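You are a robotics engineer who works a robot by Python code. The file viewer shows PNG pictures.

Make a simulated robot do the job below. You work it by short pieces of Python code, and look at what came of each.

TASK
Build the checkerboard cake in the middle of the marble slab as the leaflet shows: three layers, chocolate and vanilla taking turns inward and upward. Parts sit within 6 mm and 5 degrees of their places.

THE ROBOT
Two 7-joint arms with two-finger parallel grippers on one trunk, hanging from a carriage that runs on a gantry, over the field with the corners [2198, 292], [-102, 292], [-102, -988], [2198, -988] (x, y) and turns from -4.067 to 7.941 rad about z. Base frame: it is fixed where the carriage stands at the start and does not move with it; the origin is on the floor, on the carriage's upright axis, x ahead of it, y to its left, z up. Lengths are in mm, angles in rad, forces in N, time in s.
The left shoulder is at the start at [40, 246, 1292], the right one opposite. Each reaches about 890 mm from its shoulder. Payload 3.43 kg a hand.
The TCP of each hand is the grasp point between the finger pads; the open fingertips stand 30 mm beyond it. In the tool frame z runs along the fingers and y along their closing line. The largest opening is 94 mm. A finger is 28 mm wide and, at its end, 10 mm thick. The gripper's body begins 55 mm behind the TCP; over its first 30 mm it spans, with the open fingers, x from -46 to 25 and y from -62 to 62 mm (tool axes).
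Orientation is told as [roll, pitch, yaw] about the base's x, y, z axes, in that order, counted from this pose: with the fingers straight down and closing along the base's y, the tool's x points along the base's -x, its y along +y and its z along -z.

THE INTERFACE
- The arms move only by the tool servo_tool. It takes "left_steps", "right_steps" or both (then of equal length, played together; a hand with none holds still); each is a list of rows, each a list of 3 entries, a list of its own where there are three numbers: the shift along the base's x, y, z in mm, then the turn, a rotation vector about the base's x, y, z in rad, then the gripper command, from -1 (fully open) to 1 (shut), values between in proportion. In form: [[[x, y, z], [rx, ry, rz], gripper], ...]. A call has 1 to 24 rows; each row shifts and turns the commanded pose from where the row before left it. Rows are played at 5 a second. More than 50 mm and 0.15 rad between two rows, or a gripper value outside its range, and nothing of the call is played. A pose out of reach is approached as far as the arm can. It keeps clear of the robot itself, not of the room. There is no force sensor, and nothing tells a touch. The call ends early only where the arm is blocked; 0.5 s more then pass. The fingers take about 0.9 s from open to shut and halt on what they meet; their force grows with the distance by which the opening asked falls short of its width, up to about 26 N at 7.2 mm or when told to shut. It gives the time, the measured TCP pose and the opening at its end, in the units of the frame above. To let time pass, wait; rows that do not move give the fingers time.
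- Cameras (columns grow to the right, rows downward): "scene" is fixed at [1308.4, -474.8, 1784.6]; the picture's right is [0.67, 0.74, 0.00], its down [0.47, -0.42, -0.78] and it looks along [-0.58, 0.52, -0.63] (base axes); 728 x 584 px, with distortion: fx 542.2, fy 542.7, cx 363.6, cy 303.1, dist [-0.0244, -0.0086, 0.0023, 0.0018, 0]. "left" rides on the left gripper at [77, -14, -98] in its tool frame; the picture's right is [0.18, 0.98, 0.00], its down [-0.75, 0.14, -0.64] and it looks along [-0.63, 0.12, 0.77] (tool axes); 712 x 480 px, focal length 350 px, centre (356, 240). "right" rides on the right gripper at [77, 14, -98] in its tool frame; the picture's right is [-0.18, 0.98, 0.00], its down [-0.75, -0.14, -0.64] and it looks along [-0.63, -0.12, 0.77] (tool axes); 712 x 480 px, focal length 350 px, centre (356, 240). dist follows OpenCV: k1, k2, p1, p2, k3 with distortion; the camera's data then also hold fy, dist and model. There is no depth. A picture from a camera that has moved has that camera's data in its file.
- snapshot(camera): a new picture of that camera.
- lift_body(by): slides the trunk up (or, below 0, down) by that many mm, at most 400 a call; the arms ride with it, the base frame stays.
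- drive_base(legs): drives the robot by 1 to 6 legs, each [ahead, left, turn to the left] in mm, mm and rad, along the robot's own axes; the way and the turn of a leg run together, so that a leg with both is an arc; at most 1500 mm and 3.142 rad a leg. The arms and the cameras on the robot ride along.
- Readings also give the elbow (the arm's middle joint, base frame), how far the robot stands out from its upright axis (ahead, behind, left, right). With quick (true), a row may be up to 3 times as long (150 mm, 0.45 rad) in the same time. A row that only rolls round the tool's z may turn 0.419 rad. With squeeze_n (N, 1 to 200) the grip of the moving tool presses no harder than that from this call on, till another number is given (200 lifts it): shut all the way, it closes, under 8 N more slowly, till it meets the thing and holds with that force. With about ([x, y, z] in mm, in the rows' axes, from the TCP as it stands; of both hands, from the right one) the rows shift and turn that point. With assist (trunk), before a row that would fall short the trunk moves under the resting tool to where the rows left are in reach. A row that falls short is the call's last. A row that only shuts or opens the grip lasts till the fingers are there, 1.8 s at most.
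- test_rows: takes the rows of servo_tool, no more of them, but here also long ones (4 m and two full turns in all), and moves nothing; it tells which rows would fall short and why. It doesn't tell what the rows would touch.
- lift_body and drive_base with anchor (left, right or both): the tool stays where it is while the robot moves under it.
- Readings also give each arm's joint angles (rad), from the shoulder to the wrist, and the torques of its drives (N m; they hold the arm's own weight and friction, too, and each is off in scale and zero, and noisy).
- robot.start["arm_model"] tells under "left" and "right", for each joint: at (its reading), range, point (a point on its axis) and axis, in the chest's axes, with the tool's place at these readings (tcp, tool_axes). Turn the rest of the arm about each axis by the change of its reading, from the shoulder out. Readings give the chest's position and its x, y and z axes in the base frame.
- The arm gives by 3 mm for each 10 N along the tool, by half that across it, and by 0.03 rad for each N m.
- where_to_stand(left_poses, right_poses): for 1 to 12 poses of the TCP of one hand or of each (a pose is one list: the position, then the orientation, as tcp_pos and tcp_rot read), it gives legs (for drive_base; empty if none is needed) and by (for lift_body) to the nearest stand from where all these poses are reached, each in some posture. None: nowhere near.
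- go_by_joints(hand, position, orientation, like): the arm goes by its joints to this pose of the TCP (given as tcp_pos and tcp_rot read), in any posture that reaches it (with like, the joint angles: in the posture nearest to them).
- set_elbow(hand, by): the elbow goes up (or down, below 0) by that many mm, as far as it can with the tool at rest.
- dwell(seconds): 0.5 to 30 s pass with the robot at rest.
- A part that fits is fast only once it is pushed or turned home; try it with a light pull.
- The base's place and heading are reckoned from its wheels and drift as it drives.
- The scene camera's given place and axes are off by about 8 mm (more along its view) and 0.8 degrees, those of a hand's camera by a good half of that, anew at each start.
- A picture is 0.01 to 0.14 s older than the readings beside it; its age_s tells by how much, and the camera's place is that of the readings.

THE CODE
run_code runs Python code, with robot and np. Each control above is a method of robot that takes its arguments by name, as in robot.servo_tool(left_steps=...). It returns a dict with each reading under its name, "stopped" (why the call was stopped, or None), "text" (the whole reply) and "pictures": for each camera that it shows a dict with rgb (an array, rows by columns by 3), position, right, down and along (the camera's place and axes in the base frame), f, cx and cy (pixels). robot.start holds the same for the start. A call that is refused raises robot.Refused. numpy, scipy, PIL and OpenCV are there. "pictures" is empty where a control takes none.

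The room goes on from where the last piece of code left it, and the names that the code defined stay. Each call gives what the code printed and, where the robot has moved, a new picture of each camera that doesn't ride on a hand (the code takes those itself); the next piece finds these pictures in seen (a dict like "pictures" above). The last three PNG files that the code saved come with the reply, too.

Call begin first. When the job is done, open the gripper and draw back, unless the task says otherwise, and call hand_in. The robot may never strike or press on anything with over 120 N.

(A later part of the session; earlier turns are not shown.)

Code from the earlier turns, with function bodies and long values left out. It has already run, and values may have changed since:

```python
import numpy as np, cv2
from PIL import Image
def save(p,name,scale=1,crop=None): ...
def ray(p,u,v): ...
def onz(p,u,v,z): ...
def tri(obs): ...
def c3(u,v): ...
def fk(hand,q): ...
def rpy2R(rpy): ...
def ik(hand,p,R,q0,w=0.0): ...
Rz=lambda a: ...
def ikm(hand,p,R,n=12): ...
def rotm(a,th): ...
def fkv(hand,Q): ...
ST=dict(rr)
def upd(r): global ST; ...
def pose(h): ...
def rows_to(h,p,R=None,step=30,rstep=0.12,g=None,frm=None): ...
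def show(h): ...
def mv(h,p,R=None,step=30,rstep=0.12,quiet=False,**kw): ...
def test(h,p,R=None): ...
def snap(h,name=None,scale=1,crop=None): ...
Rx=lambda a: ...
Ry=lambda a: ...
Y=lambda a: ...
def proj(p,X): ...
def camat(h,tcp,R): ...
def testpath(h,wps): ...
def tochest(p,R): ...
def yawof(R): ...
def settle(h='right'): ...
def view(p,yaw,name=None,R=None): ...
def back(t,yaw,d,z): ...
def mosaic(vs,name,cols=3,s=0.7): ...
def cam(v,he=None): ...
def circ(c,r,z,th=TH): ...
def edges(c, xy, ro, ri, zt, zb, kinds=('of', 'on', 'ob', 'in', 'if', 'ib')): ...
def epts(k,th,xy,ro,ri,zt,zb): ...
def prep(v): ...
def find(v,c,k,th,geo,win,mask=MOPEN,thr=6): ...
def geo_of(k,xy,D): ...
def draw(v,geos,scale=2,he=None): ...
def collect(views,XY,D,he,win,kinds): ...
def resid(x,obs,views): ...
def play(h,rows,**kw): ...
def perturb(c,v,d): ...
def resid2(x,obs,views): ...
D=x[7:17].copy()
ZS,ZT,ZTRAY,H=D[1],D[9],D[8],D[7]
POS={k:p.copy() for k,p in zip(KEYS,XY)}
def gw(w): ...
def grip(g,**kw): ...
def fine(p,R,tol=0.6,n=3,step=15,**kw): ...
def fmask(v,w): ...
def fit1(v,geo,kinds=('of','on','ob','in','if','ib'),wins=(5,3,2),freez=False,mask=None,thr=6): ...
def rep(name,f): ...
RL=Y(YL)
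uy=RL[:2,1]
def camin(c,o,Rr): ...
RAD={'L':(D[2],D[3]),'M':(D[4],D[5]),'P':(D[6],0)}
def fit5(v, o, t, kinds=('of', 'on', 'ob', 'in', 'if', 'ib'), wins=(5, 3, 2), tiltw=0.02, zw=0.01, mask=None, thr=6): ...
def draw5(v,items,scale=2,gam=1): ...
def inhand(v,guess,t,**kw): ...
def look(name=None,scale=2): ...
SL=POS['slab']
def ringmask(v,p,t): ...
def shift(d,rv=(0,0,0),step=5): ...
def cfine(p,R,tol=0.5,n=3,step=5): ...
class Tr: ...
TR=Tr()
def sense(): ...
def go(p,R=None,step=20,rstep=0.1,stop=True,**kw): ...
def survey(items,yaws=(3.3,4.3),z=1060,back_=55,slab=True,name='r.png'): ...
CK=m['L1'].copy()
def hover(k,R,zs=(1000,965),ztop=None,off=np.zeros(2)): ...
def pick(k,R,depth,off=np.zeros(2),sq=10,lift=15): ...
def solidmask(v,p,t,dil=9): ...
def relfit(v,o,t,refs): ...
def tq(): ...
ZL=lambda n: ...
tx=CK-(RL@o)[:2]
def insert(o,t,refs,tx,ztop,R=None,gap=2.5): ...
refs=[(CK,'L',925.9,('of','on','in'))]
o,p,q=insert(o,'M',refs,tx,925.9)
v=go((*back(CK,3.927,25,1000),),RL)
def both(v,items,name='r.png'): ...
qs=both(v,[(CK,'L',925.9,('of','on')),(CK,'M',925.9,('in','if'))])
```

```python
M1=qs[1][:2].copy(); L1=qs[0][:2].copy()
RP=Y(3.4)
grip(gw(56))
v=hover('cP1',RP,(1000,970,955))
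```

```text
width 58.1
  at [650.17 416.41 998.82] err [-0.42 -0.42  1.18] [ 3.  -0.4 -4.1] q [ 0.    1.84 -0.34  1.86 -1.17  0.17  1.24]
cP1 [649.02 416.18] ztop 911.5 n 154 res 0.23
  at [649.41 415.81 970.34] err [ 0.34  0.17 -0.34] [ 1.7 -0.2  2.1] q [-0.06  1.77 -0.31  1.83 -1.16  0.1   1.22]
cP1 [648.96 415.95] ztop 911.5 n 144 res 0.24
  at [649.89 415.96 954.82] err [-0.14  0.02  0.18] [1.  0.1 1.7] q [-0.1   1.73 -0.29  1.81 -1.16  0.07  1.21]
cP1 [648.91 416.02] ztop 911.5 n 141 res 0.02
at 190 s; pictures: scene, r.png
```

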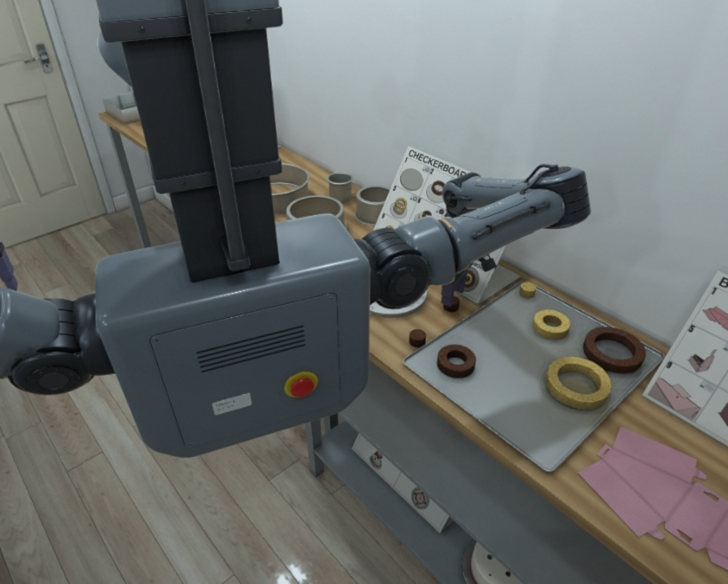

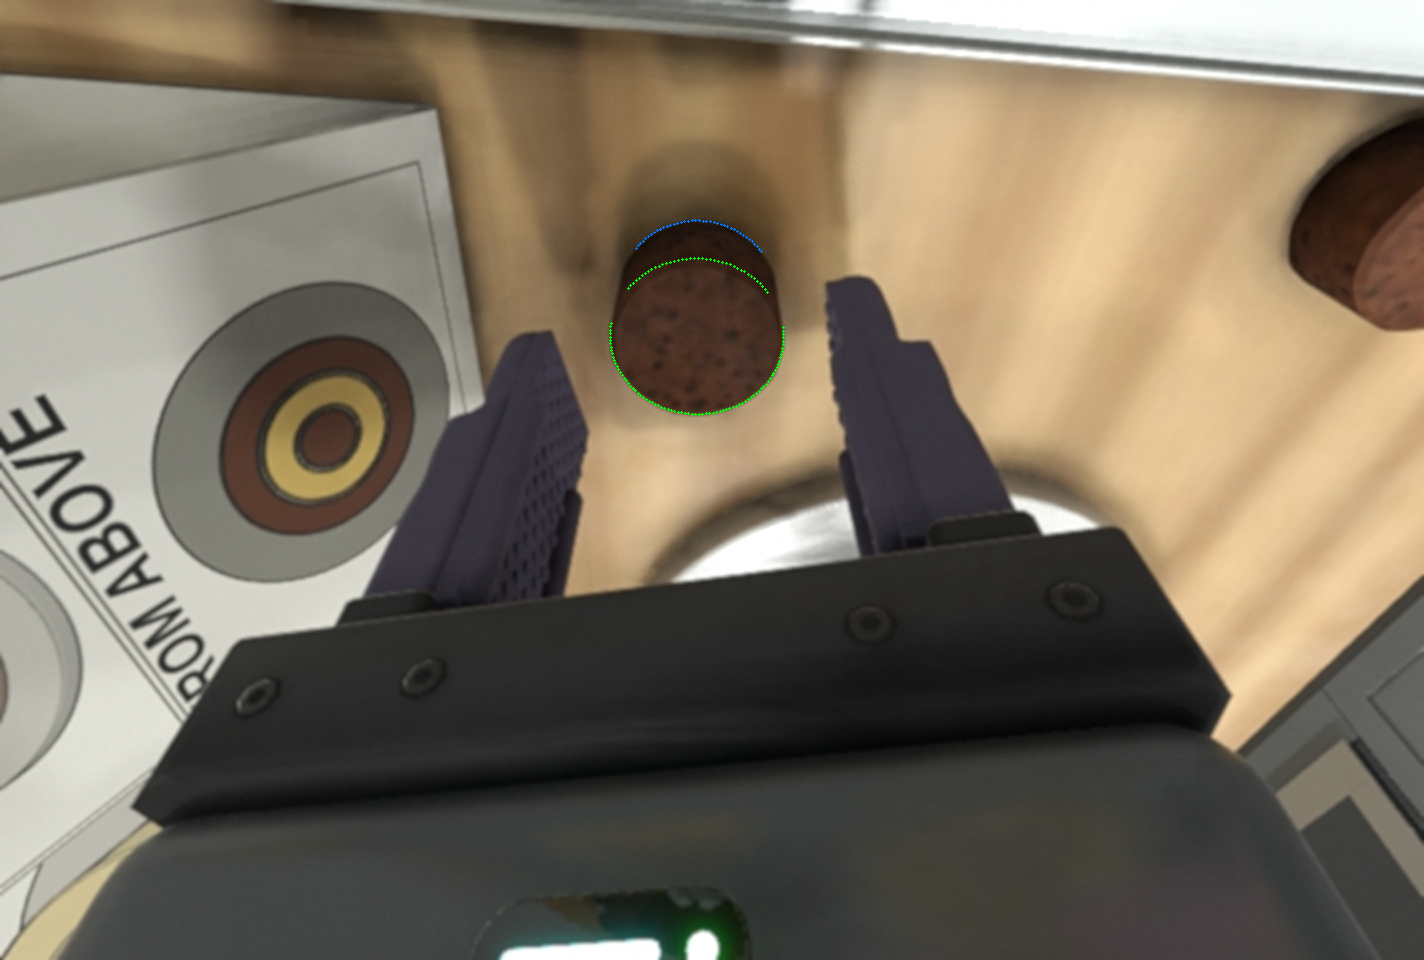

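```python
o=pick('cP1',RP,6,sq=8)
```

```text
at [648.87 415.79 943.61] err [ 0.07  0.2  -0.13] [ 1.  -0.2  1.4] q [-0.13  1.69 -0.24  1.8  -1.18  0.04  1.19]
  at [649.18 416.16 935.36] err [-0.24 -0.17  0.13] [-1.5 -0.4 -0.4] q [-0.15  1.66 -0.21  1.78 -1.19  0.01  1.17]
in hand [ 0.84  0.52 23.75] tilt mrad [ 0.08 -2.04] world [650.12 415.9  911.6   -0.45  -0.01] n 145 res 0.22
width 40.0
  at [649.02 415.67 950.31] err [-0.08  0.32  0.18] [-3.8 -0.9 -0.9] q [-0.11  1.71 -0.26  1.81 -1.17  0.05  1.2 ]
in hand [ 0.79  0.38 24.07] tilt mrad [11.79  6.29] world [649.85 415.6  926.24   6.86  13.89] n 94 res 0.08
w 40.0
at 196 s; pictures: scene, r.png
```

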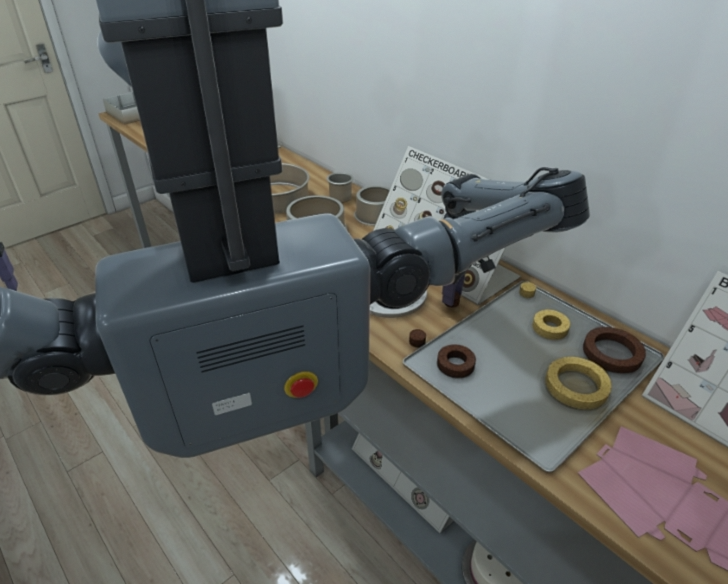

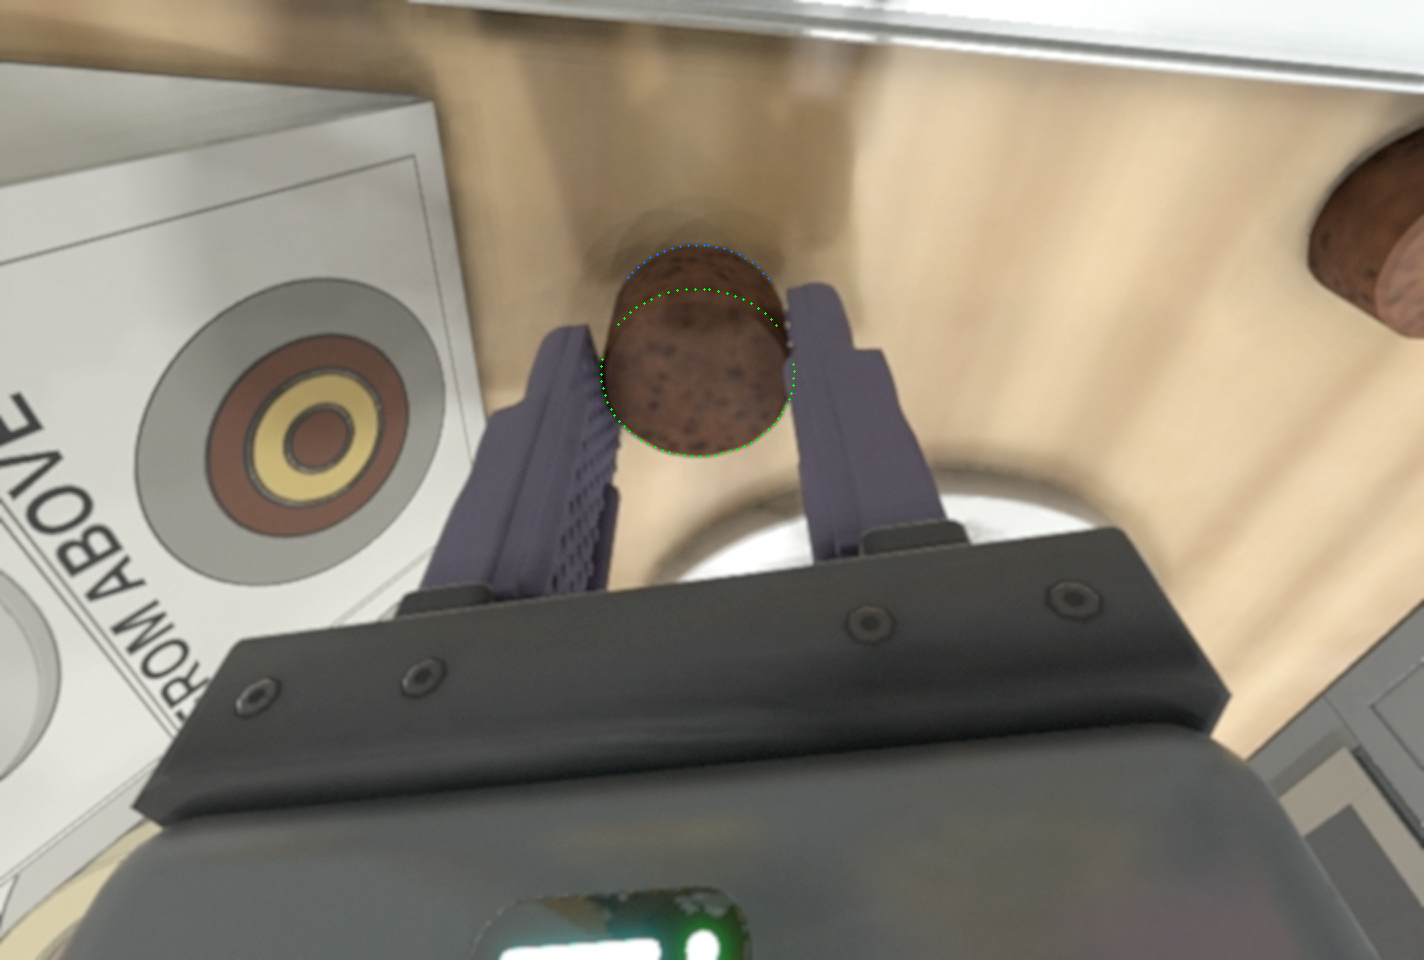

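```python
def inhandP(v,o,t,**kw): return inhand(v,o,t,**kw)
def relfit(v,o,t,refs):
    o2,p=inhand(v,o,t,wins=(2,1.5),tiltw=0.3 if t=='P' else 0.05); mk=solidmask(v,p,t) if t!='L' else ringmask(v,p,t); out=[]
    for xy,tt,zt,kinds in refs:
        q,n,res=fit5(v,np.r_[xy,zt],tt,kinds=kinds,wins=(3,2,1.5),tiltw=2,zw=1.0,mask=mk)
        print('   ref',tt,q[:3],'n',n,'res %.2f'%res,'held-ref',p[:2]-q[:2]); out.append(q)
    draw5(v,[(p,t)]+[(q,r[1]) for q,r in zip(out,refs)],3,gam=.7).crop((450,0,1750,950)).save('r.png')
    return o2,p,out
def align(o,t,refs,R,ztop,zc,hs=(20,10,5)):
    tx=refs[0][0]-(R@o)[:2]
    v=go((*tx,zc),R,step=20); es=[]
    for hz in hs:
        v=go((*tx,ztop+H+o[2]+hz),R,step=8)
        o,p,q=relfit(v,o,t,refs); es.append(q[0][:2]); print('   tq',tq())
        if np.linalg.norm(q[0][:2]-refs[0][0])>3: raise RuntimeError('target moved')
        tx=np.mean(es[-2:],0)-(R@o)[:2]
    return o,tx,q
go((*POS['cP1'],1000),RP,step=12,stop=False)
refs=[(M1,'M',926,('of','in')),(L1,'L',926,('of',))]
o,tx,q=align(o,'P',refs,RP,926,1000)
```

```text
at [499.46 335.54 999.85] err [0.98 0.19 0.15] [ 5.3  0.5 -1. ] q [-0.83  2.19  0.4   1.81 -0.97  0.28  1.66]
  at [500.88 335.82 992.62] err [-0.44 -0.09  0.07] [-3.7  0.3 -0.7] q [-0.84  2.19  0.4   1.82 -0.95  0.26  1.67]
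in hand [ 0.08  0.02 25.43] tilt mrad [ 1.37 -3.56] world [500.97 335.92 967.19  -0.1    0.13] n 81 res 0.14
   ref M [502.23 335.32 926.44] n 91 res 0.04 held-ref [-1.26  0.6 ]
   ref L [502.72 335.4  925.34] n 86 res 0.03 held-ref [-1.75  0.52]
   tq [15.17  4.1   5.94 -4.13  0.1  -0.1  -0.53]
  at [502.15 335.26 984.26] err [-0.    0.06 -0.2 ] [-2.9  0.5 -0.6] q [-0.86  2.19  0.4   1.82 -0.94  0.24  1.67]
in hand [ 0.71  0.14 23.78] tilt mrad [ 1.99 -2.69] world [502.89 335.38 960.48  -0.25   0.74] n 86 res 0.22
   ref M [502.4  335.49 925.93] n 88 res 0.06 held-ref [ 0.49 -0.11]
   ref L [502.88 335.56 925.1 ] n 84 res 0.03 held-ref [ 0.01 -0.19]
   tq [15.59  4.    5.97 -4.35  0.13 -0.05 -0.54]
  at [501.53 335.52 978.02] err [ 0.07 -0.16 -0.62] [ 2.2 -0.5 -0.3] q [-0.88  2.19  0.4   1.8  -0.93  0.25  1.67]
in hand [ 0.45  0.26 24.37] tilt mrad [-0.38  2.05] world [502.01 335.33 953.66  -0.15   0.64] n 103 res 0.19
   ref M [502.13 335.79 926.29] n 86 res 0.06 held-ref [-0.12 -0.46]
   ref L [502.52 335.94 925.43] n 84 res 0.03 held-ref [-0.51 -0.61]
   tq [15.71  3.84  6.06 -3.78  0.08 -0.1  -0.52]
at 204 s; pictures: scene, r.png
```

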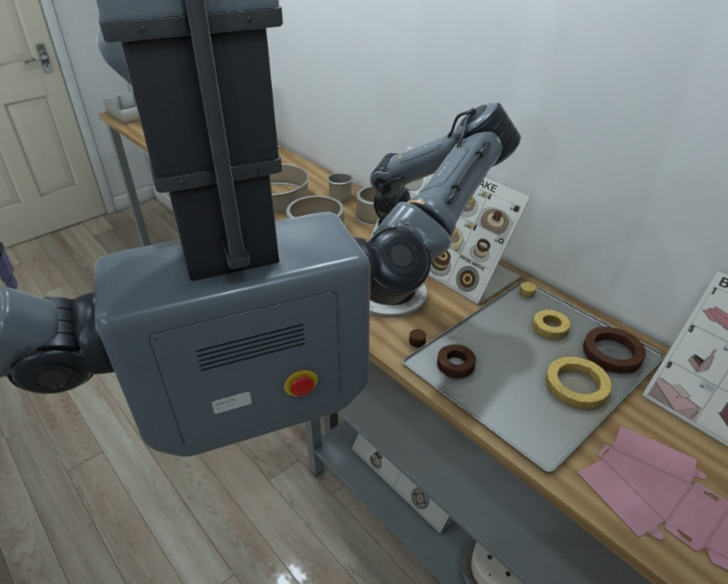

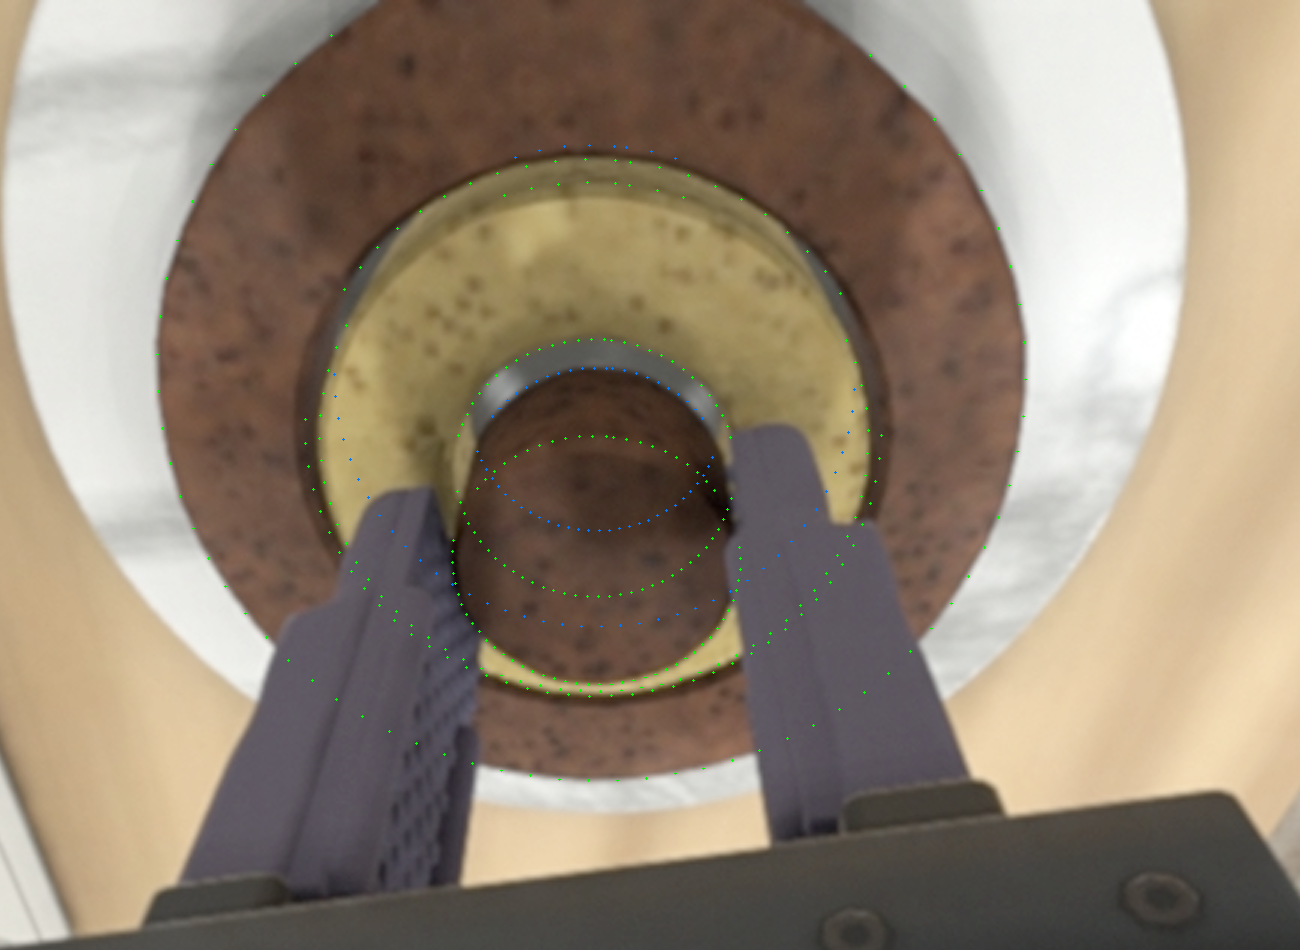

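```python
def insert(o,t,refs,tx,ztop,R,gap=5.5):
    z0=ztop+H+o[2]; z1=ztop+30+gap; o0=o.copy(); t0=tq()
    for z in np.linspace(z0,z1,4):
        v=go((*tx,z),R,step=2)
        o,p,q=relfit(v,o0,t,refs); d=tq()-t0; print('   dtq',d)
        if o0[2]-o[2]>2 or np.hypot(p[3],p[4])>50 or np.abs(d[4:6]).max()>0.4 or abs(d[0])>2: print('CONTACT'); break
    return o,p,q
o=np.array([0.65,0.25,24.0]); tx=np.array([502.25,335.6])-(RP@o)[:2]
o,p,q=insert(o,'P',refs,tx,926,RP,gap=4.5)
```

```text
at [501.58 335.94 972.25] err [-0.02 -0.27  0.37] [ 1.9 -0.  -0.6] q [-0.9   2.19  0.4   1.79 -0.91  0.24  1.67]
in hand [ 0.54  0.24 24.17] tilt mrad [0.45 1.83] world [502.16 335.8  948.08  -0.3    0.91] n 106 res 0.15
   ref M [501.84 335.45 927.  ] n 51 res 0.02 held-ref [0.32 0.35]
   ref L [502.54 335.6  925.96] n 84 res 0.04 held-ref [-0.37  0.2 ]
   dtq [-0.29 -0.27 -0.2  -0.32  0.04  0.    0.01]
  at [501.6  335.95 968.44] err [-0.04 -0.28  0.14] [ 1.7 -0.2 -0.8] q [-0.91  2.2   0.4   1.79 -0.9   0.24  1.67]
in hand [ 1.09  0.23 23.41] tilt mrad [-1.51  1.58] world [502.71 335.97 945.03   0.18  -0.81] n 102 res 0.24
   ref M [501.76 335.48 927.  ] n 50 res 0.21 held-ref [0.94 0.5 ]
   ref L [502.49 335.64 926.04] n 84 res 0.04 held-ref [0.22 0.33]
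   dtq [ 0.13 -0.38 -0.28 -0.46  0.    0.06  0.  ]
  at [501.61 335.88 964.34] err [-0.06 -0.2   0.2 ] [-1.  -0.2  1.5] q [-0.92  2.2   0.4   1.79 -0.9   0.23  1.68]
in hand [ 0.61  0.18 24.06] tilt mrad [ 1.33 -0.88] world [502.25 335.88 940.28  -0.19   1.23] n 112 res 0.23
   ref M [501.77 335.6  926.9 ] n 49 res 0.02 held-ref [0.48 0.28]
   ref L [502.42 335.7  925.89] n 83 res 0.01 held-ref [-0.17  0.18]
   dtq [ 0.01 -0.36 -0.12 -0.38  0.02 -0.02 -0.05]
  at [501.76 335.8  960.71] err [-0.21 -0.13 -0.21] [-1.2 -0.3  1.4] q [-0.93  2.2   0.4   1.79 -0.89  0.22  1.68]
in hand [ 0.8   0.2  23.82] tilt mrad [ 0.21 -1.43] world [502.58 335.84 936.89  -0.26   0.18] n 90 res 0.19
   ref M [501.91 335.59 926.34] n 48 res 0.06 held-ref [0.67 0.25]
   ref L [502.54 335.69 925.48] n 83 res 0.05 held-ref [0.04 0.15]
   dtq [-0.12 -0.37 -0.09 -0.07  0.05  0.05 -0.05]
at 209 s; pictures: scene, r.png
```

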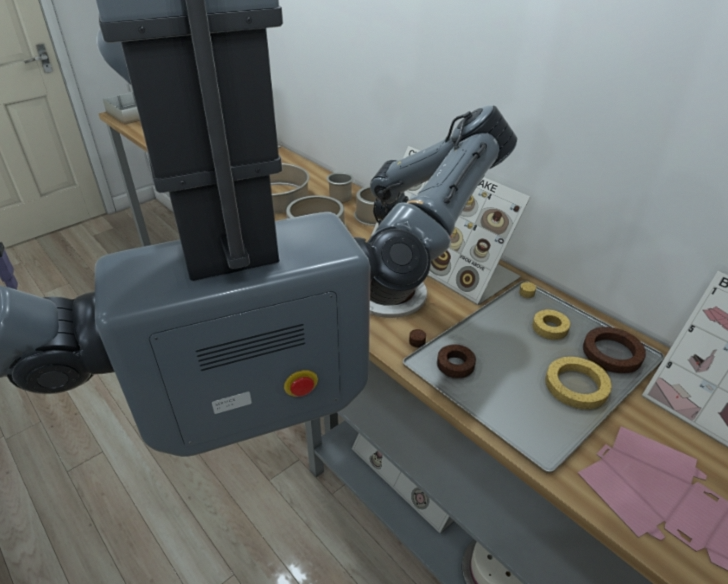

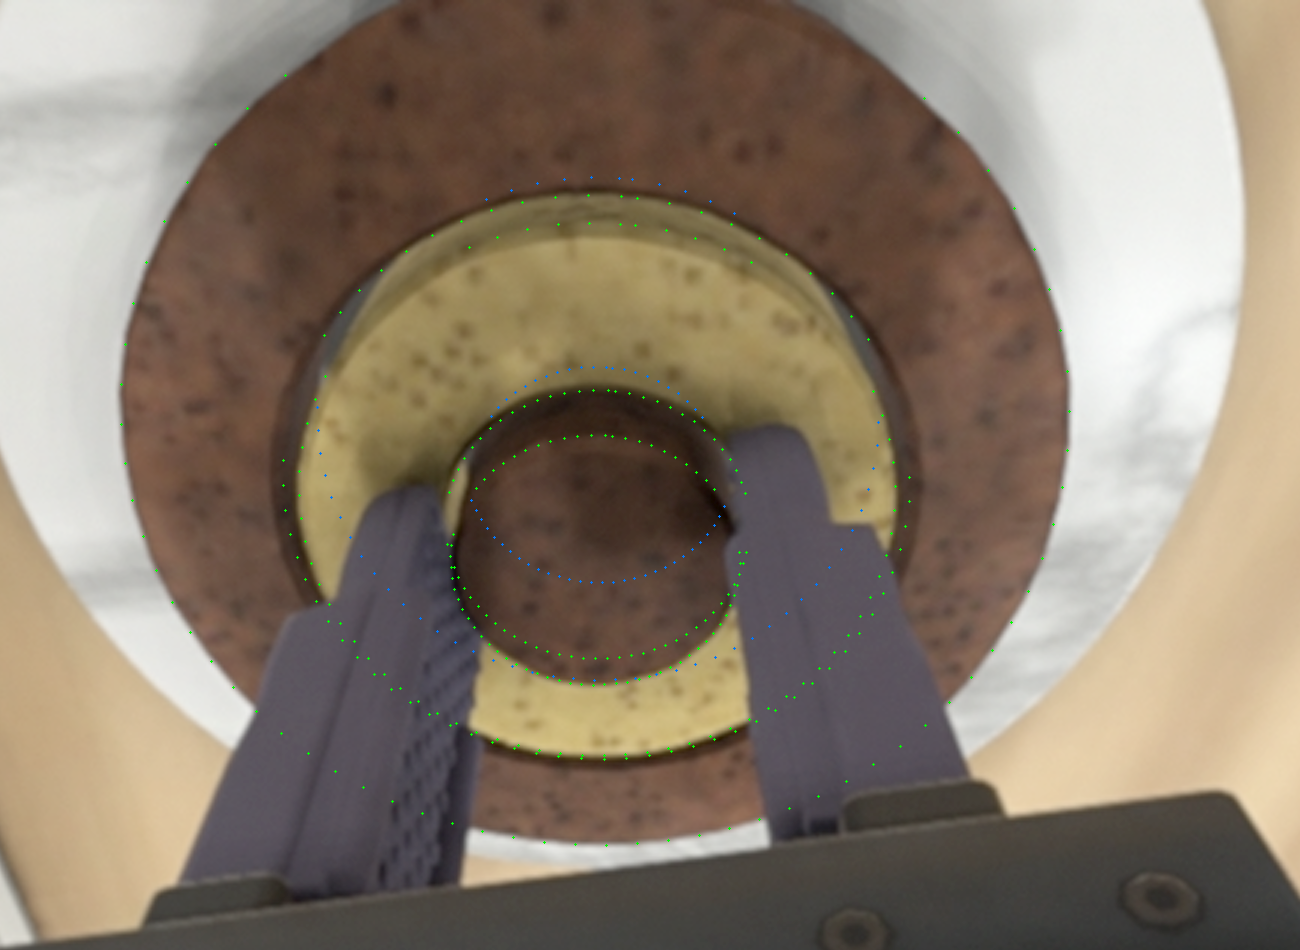

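```python
grip(gw(52))
go(TR.p+[0,0,40],step=8,stop=False)
grip(-1)
v=go(back(CK,3.927,25,1000),RL)
qs=both(v,[(CK,'L',926,('of','on')),(CK,'M',926,('of','in')),(CK,'P',926,('of','on'))])
```

```text
width 52.0
width 94.0
  at [ 519.82  353.92 1000.1 ] err [-0.24 -0.98 -0.1 ] [-0.5 -1.8  2.8] q [-0.74  2.19  0.27  1.83 -0.92  0.29  1.11]
L [503.21 336.01 925.01  -0.48   1.12] n 81 res 0.05
M [502.79 335.03 926.1    1.9    0.83] n 157 res 0.02
P [506.35 337.73 936.21   5.78 -25.  ] n 110 res 0.17
at 215 s; pictures: scene, r.png
```

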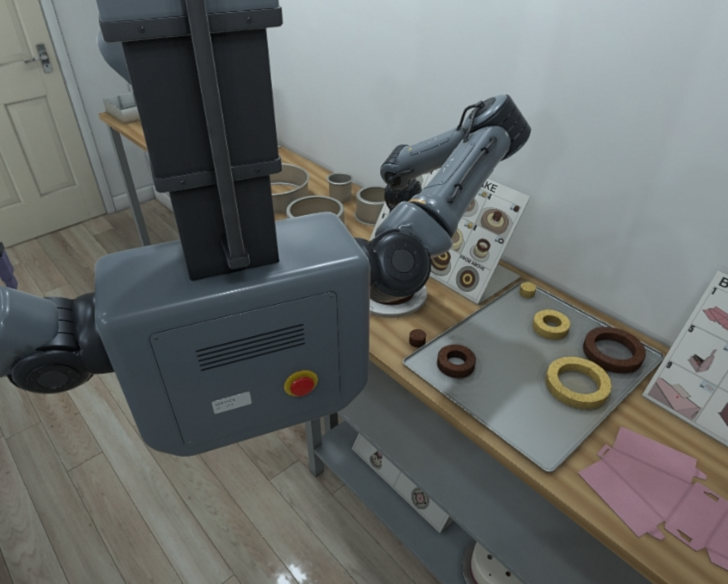

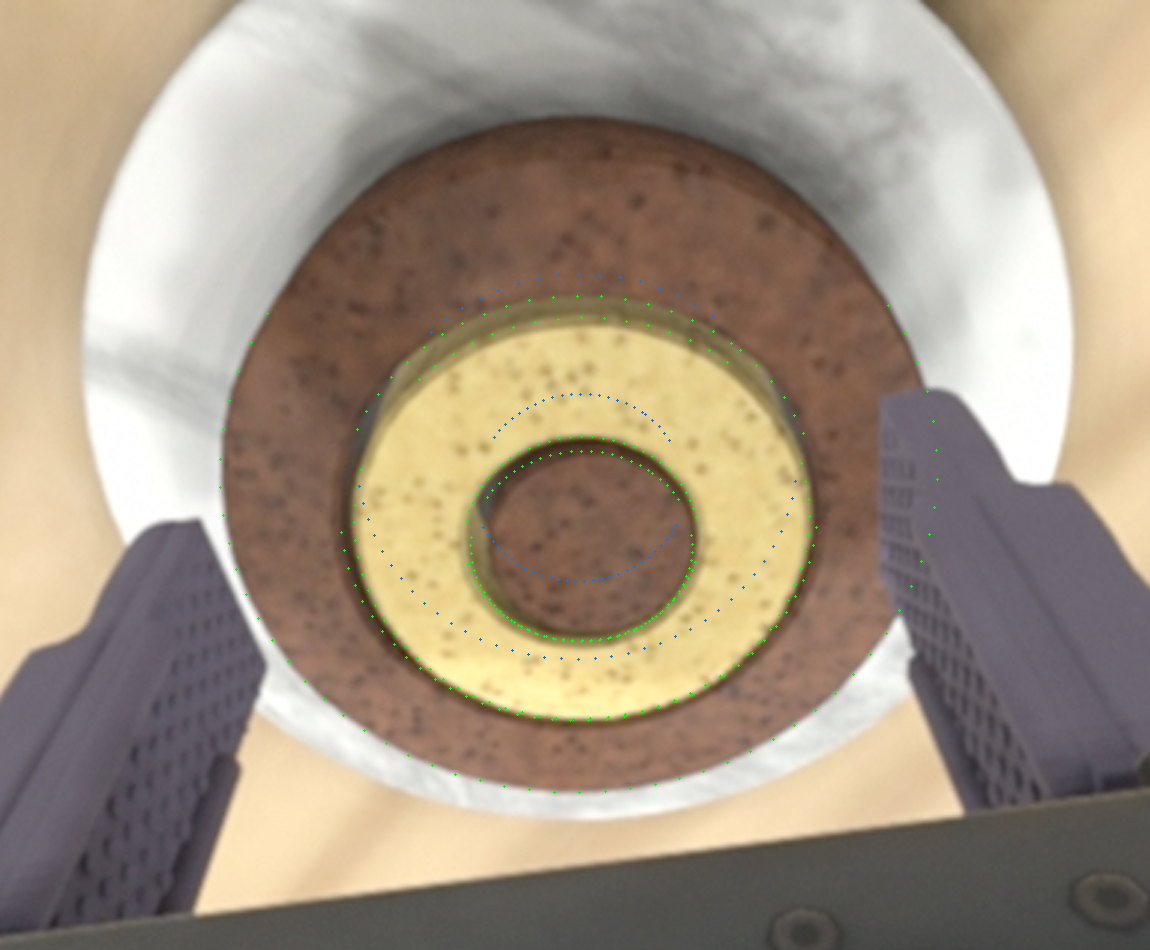

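```python
v=go((600,345,985),Ry(0.25)@Y(3.3))
def side(v,name,z=930,r=130,s=4):
    c=proj(cam(v),np.r_[CK,z])[0].astype(int); im=Image.fromarray((255*(v['rgb']/255.)**.7).astype(np.uint8)).crop((c[0]-r,c[1]-r*3//4,c[0]+r,c[1]+r*3//4)).rotate(180)
    im.resize((im.width*s,im.height*s),Image.LANCZOS).save(name)
side(v,'a.png',915)
grip(gw(50))
go((800,400,1020),RL,step=30,stop=False)
v=hover('vL',RL,(1000,965),off=-55*uy)
```

```text
at [600.07 344.64 984.4 ] err [-0.07  0.36  0.6 ] [ 0.1  0.9 -4.4] q [ 0.1   1.87 -0.53  2.12 -0.82  0.03  1.53]
width 52.1
  at [ 978.94  449.14 1001.28] err [-0.67  2.06 -1.28] [-4.8  1.9  2.4] q [ 0.3   2.32 -1.59  1.85 -0.31  0.44  0.29]
vL [1018.2  411.8] ztop 915.3 n 214 res 0.24
  at [977.98 451.38 965.26] err [ 0.3  -0.19 -0.26] [ 0.5 -2.   1.7] q [ 0.31  2.22 -1.62  1.8  -0.29  0.4   0.29]
vL [1017.73  411.94] ztop 915.3 n 211 res 0.25
at 228 s; pictures: scene, a.png, r.png
```

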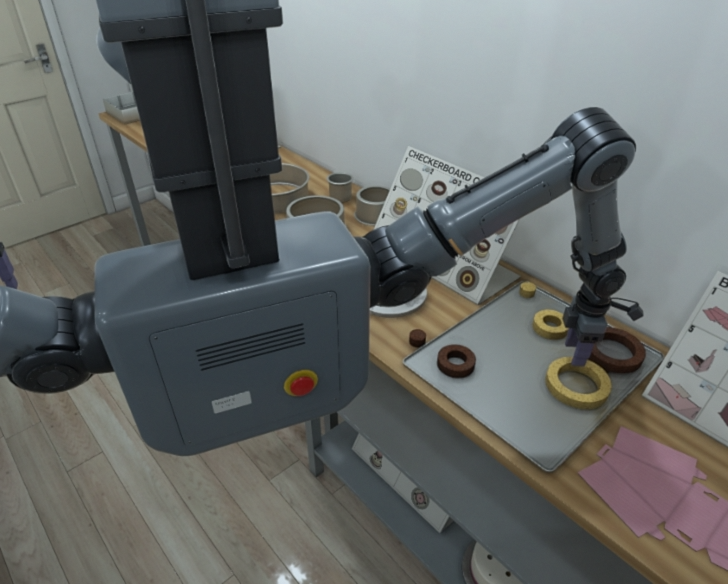

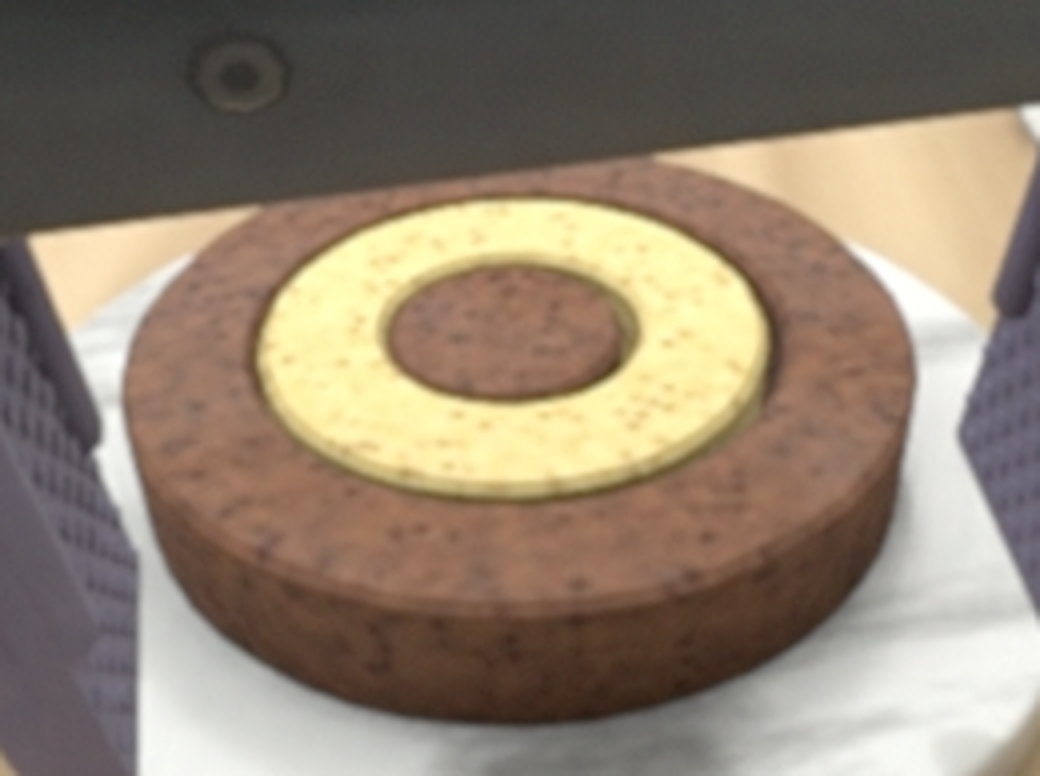

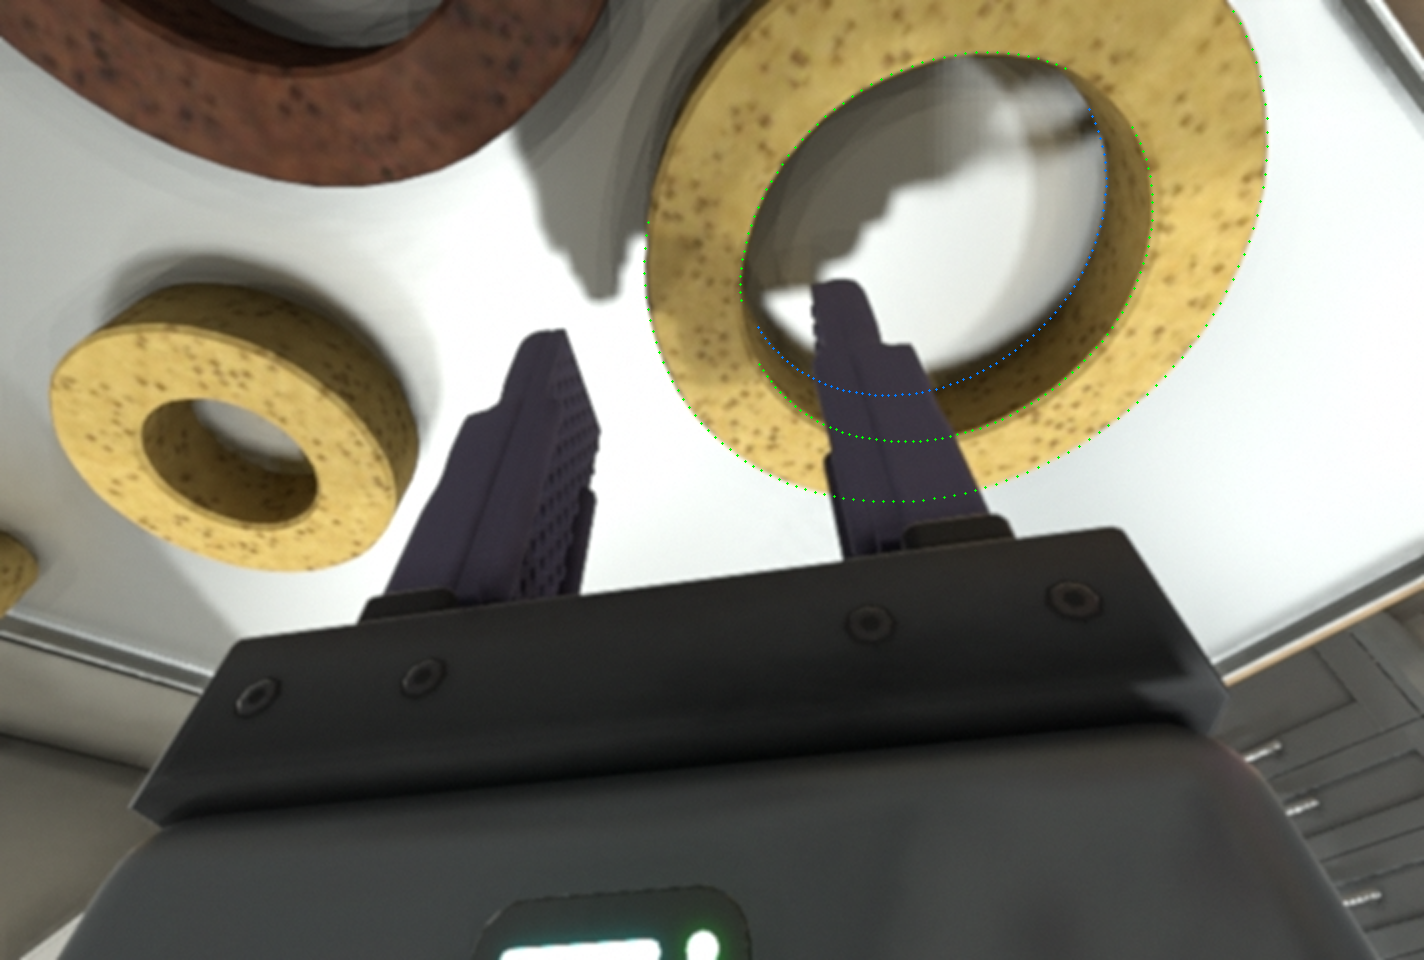

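```python
o=pick('vL',RL,16.5,off=-55*uy,sq=12,lift=20)
assert abs(o[2]-13.5)<2.5
go(np.r_[TR.p[:2],1020],RL,step=15,stop=False)
go((700,380,1020),RL,step=25,stop=False)
CK=np.array([502.4,335.7])
tx=CK-(RL@o)[:2]
v=go((*tx,1010),RL,step=25)
HR=25.0
for hz in (20,10,4):
    v=go((*tx,925.6+HR+o[2]+hz),RL,step=8)
    o,p=inhand(v,o,'L',wins=(2,1.5)); mk=ringmask(v,p,'L')
    f=fit1(v,geo_of('slab',SL,D),kinds=('of','on'),mask=mk); rep('slab',f)
    q,n,res=fit5(v,np.r_[CK,926],'M',kinds=('in',),wins=(3,2,1.5),tiltw=2,zw=3.0,mask=mk); print('M1',q,n,res, tq())
draw5(v,[(p,'L'),(q,'M'),(np.r_[CK,925.6],'L')],gam=.8).save('r.png')
```

```text
at [978.74 451.45 947.17] err [ 0.34 -0.69  0.14] [ 3.6  0.8 -1.9] q [ 0.31  2.17 -1.64  1.77 -0.28  0.38  0.29]
  at [979.38 450.63 928.77] err [-0.31  0.13  0.03] [0.2 0.2 0. ] q [ 0.32  2.13 -1.66  1.76 -0.26  0.35  0.29]
in hand [ 0.01 54.31 13.37] tilt mrad [-1.49  0.36] world [1017.8   412.23  915.41    1.08   -0.97] n 194 res 0.23
width 23.1
  at [979.5  450.37 948.32] err [-0.43  0.39  0.48] [-0.5 -0.5 -0.3] q [ 0.32  2.18 -1.64  1.78 -0.28  0.37  0.29]
in hand [-0.21 55.02 13.29] tilt mrad [-1.9  -1.04] world [1018.27  411.34  934.99    1.16   -1.61] n 172 res 0.23
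w 23.1
  at [ 463.11  375.35 1009.06] err [ 0.54 -0.6   0.94] [-0.2 -0.5  0. ] q [-0.85  2.39  0.24  1.62 -0.77  0.46  1.15]
  at [463.45 375.26 983.27] err [ 0.19 -0.51  0.62] [-0.5 -0.7 -0.3] q [-0.92  2.38  0.26  1.61 -0.73  0.43  1.16]
in hand [-0.13 54.78 13.1 ] tilt mrad [-9.9  -2.43] world [502.1  336.45 970.13   5.79  -8.02] n 171 res 0.20
slab [502.37 335.23] ztop 901.4 n 20 res 0.23
M1 [502.12 334.66 925.99   0.     0.  ] 59 0.09045667816518341 [18.25  3.69  4.87 -6.76  0.14 -0.02 -0.57]
  at [463.63 374.44 974.11] err [ 0.02  0.3  -0.41] [-0.4 -0.4 -0.1] q [-0.94  2.38  0.26  1.61 -0.72  0.42  1.17]
in hand [-0.12 54.77 13.08] tilt mrad [-9.96 -1.64] world [502.27 335.65 960.99   6.32  -7.79] n 171 res 0.18
slab [502.36 336.02] ztop 901.4 n 21 res 0.24
M1 [501.88 335.35 925.98  -0.     0.  ] 56 0.015850460470027503 [17.97  2.96  4.4  -6.12  0.03  0.03 -0.53]
  at [463.66 374.36 967.69] err [-0.02  0.39 -0.01] [ 1.2  1.3 -0. ] q [-0.96  2.39  0.26  1.59 -0.71  0.42  1.16]
in hand [-0.12 54.79 13.13] tilt mrad [-8.75 -1.39] world [502.34 335.51 954.65   4.    -8.49] n 172 res 0.19
slab [501.77 335.43] ztop 901.4 n 20 res 0.20
M1 [501.84 335.03 925.99  -0.     0.  ] 52 0.017942869876735885 [17.34  3.48  4.8  -6.46  0.08 -0.1  -0.54]
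at 247 s; pictures: scene, r.png
```

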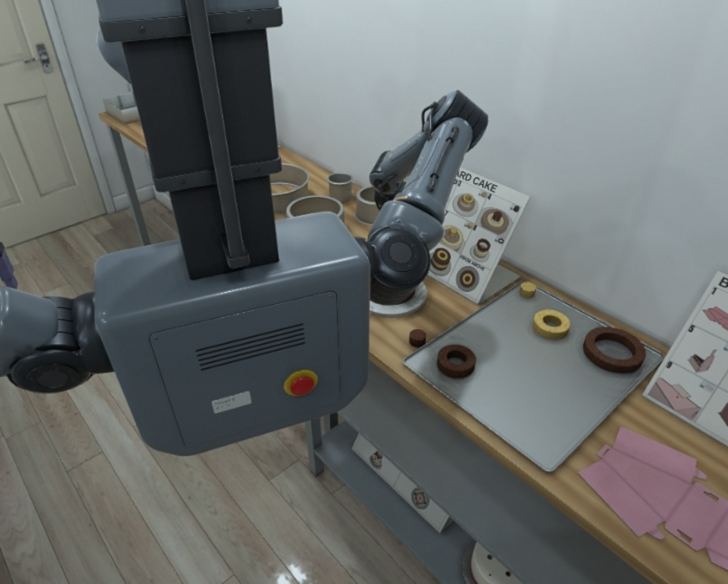

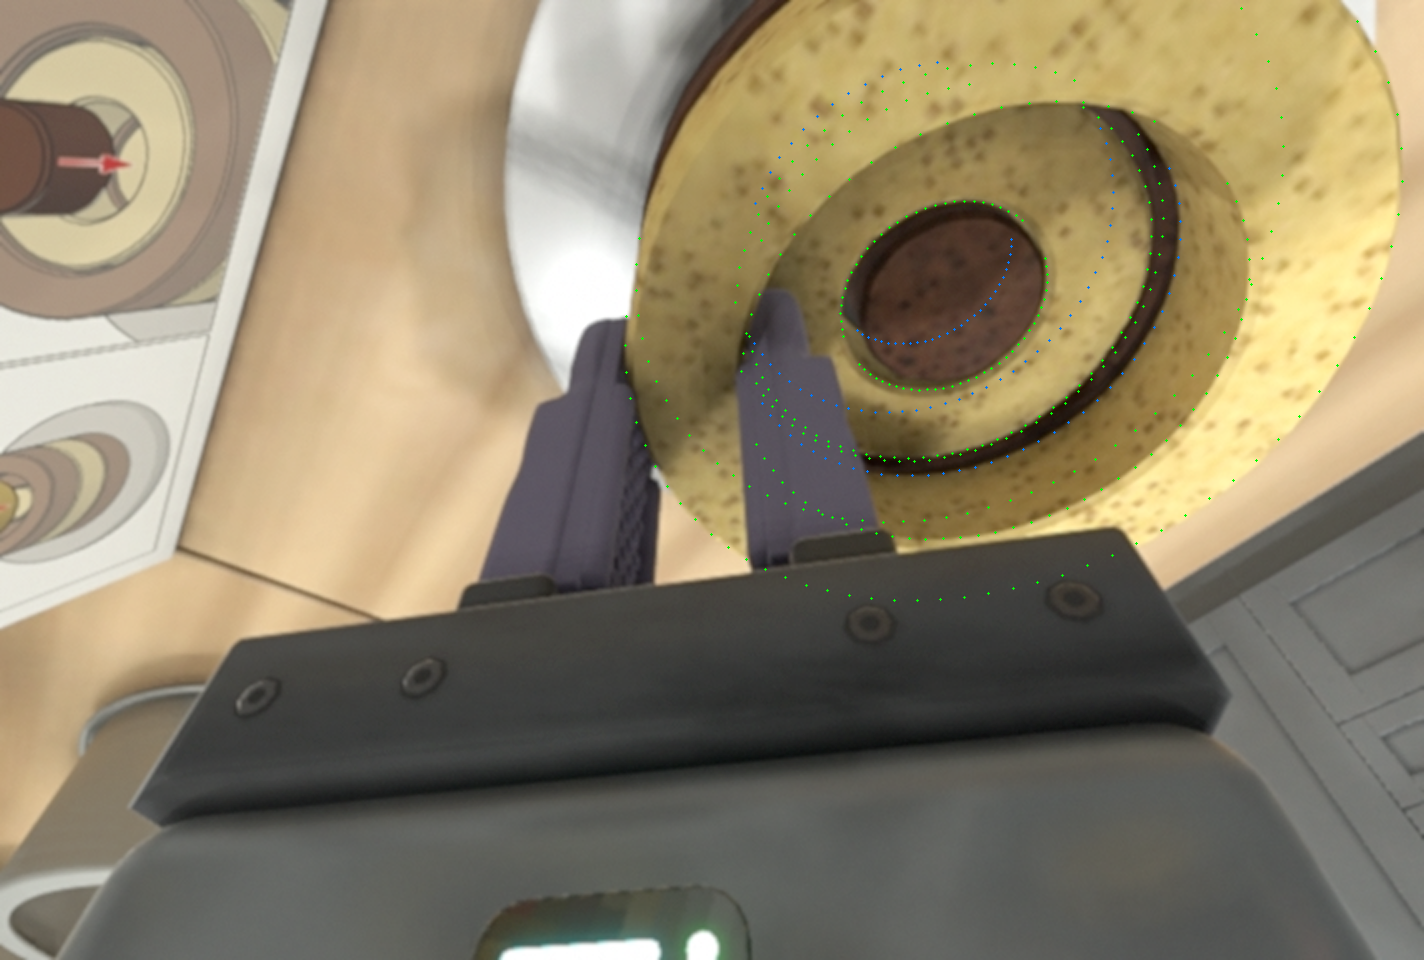

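```python
def setdown(o,tx,R,nmax=8):
    t0=tq(); z=TR.p[2]
    for i in range(nmax):
        z-=1.0
        v=go((*tx,z),R,step=2); d=tq()-t0; print('   dtq',d)
        if np.abs(d[4:6]).max()>0.2 or d[0]<-1.6: print('CONTACT'); break
    inhand(v,o,'L',wins=(2,1.5)); return v
tx=CK-(RL@o)[:2]
v=setdown(o,tx,RL); save(v,'r.png',2)
```

```text
at [463.72 374.6  966.94] err [ 0.03 -0.07 -0.25] [ 0.4  1.2 -0.1] q [-0.96  2.39  0.26  1.59 -0.71  0.42  1.16]
   dtq [ 0.74 -0.18 -0.03 -0.16  0.05  0.06 -0.01]
  at [463.85 374.53 965.77] err [-0.1   0.   -0.09] [0.8 1.  0. ] q [-0.96  2.39  0.27  1.59 -0.71  0.42  1.16]
   dtq [ 0.82 -0.29 -0.07  0.05 -0.01  0.09  0.  ]
  at [463.88 374.69 965.  ] err [-0.14 -0.15 -0.31] [-0.2 -0.5 -0. ] q [-0.96  2.38  0.27  1.59 -0.7   0.41  1.17]
   dtq [-0.13 -0.06 -0.45  0.92 -0.09 -0.08  0.06]
  at [463.7  374.66 964.19] err [ 0.04 -0.13 -0.5 ] [-0.2 -0.5 -0.4] q [-0.96  2.38  0.27  1.59 -0.7   0.41  1.17]
   dtq [-1.26 -1.24 -0.75  0.73  0.42 -0.17 -0.04]
CONTACT
in hand [-0.18 54.82 13.05] tilt mrad [-9.49 -3.86] world [502.34 335.79 951.11   4.16  -8.89] n 172 res 0.20
at 251 s; pictures: scene, r.png
```

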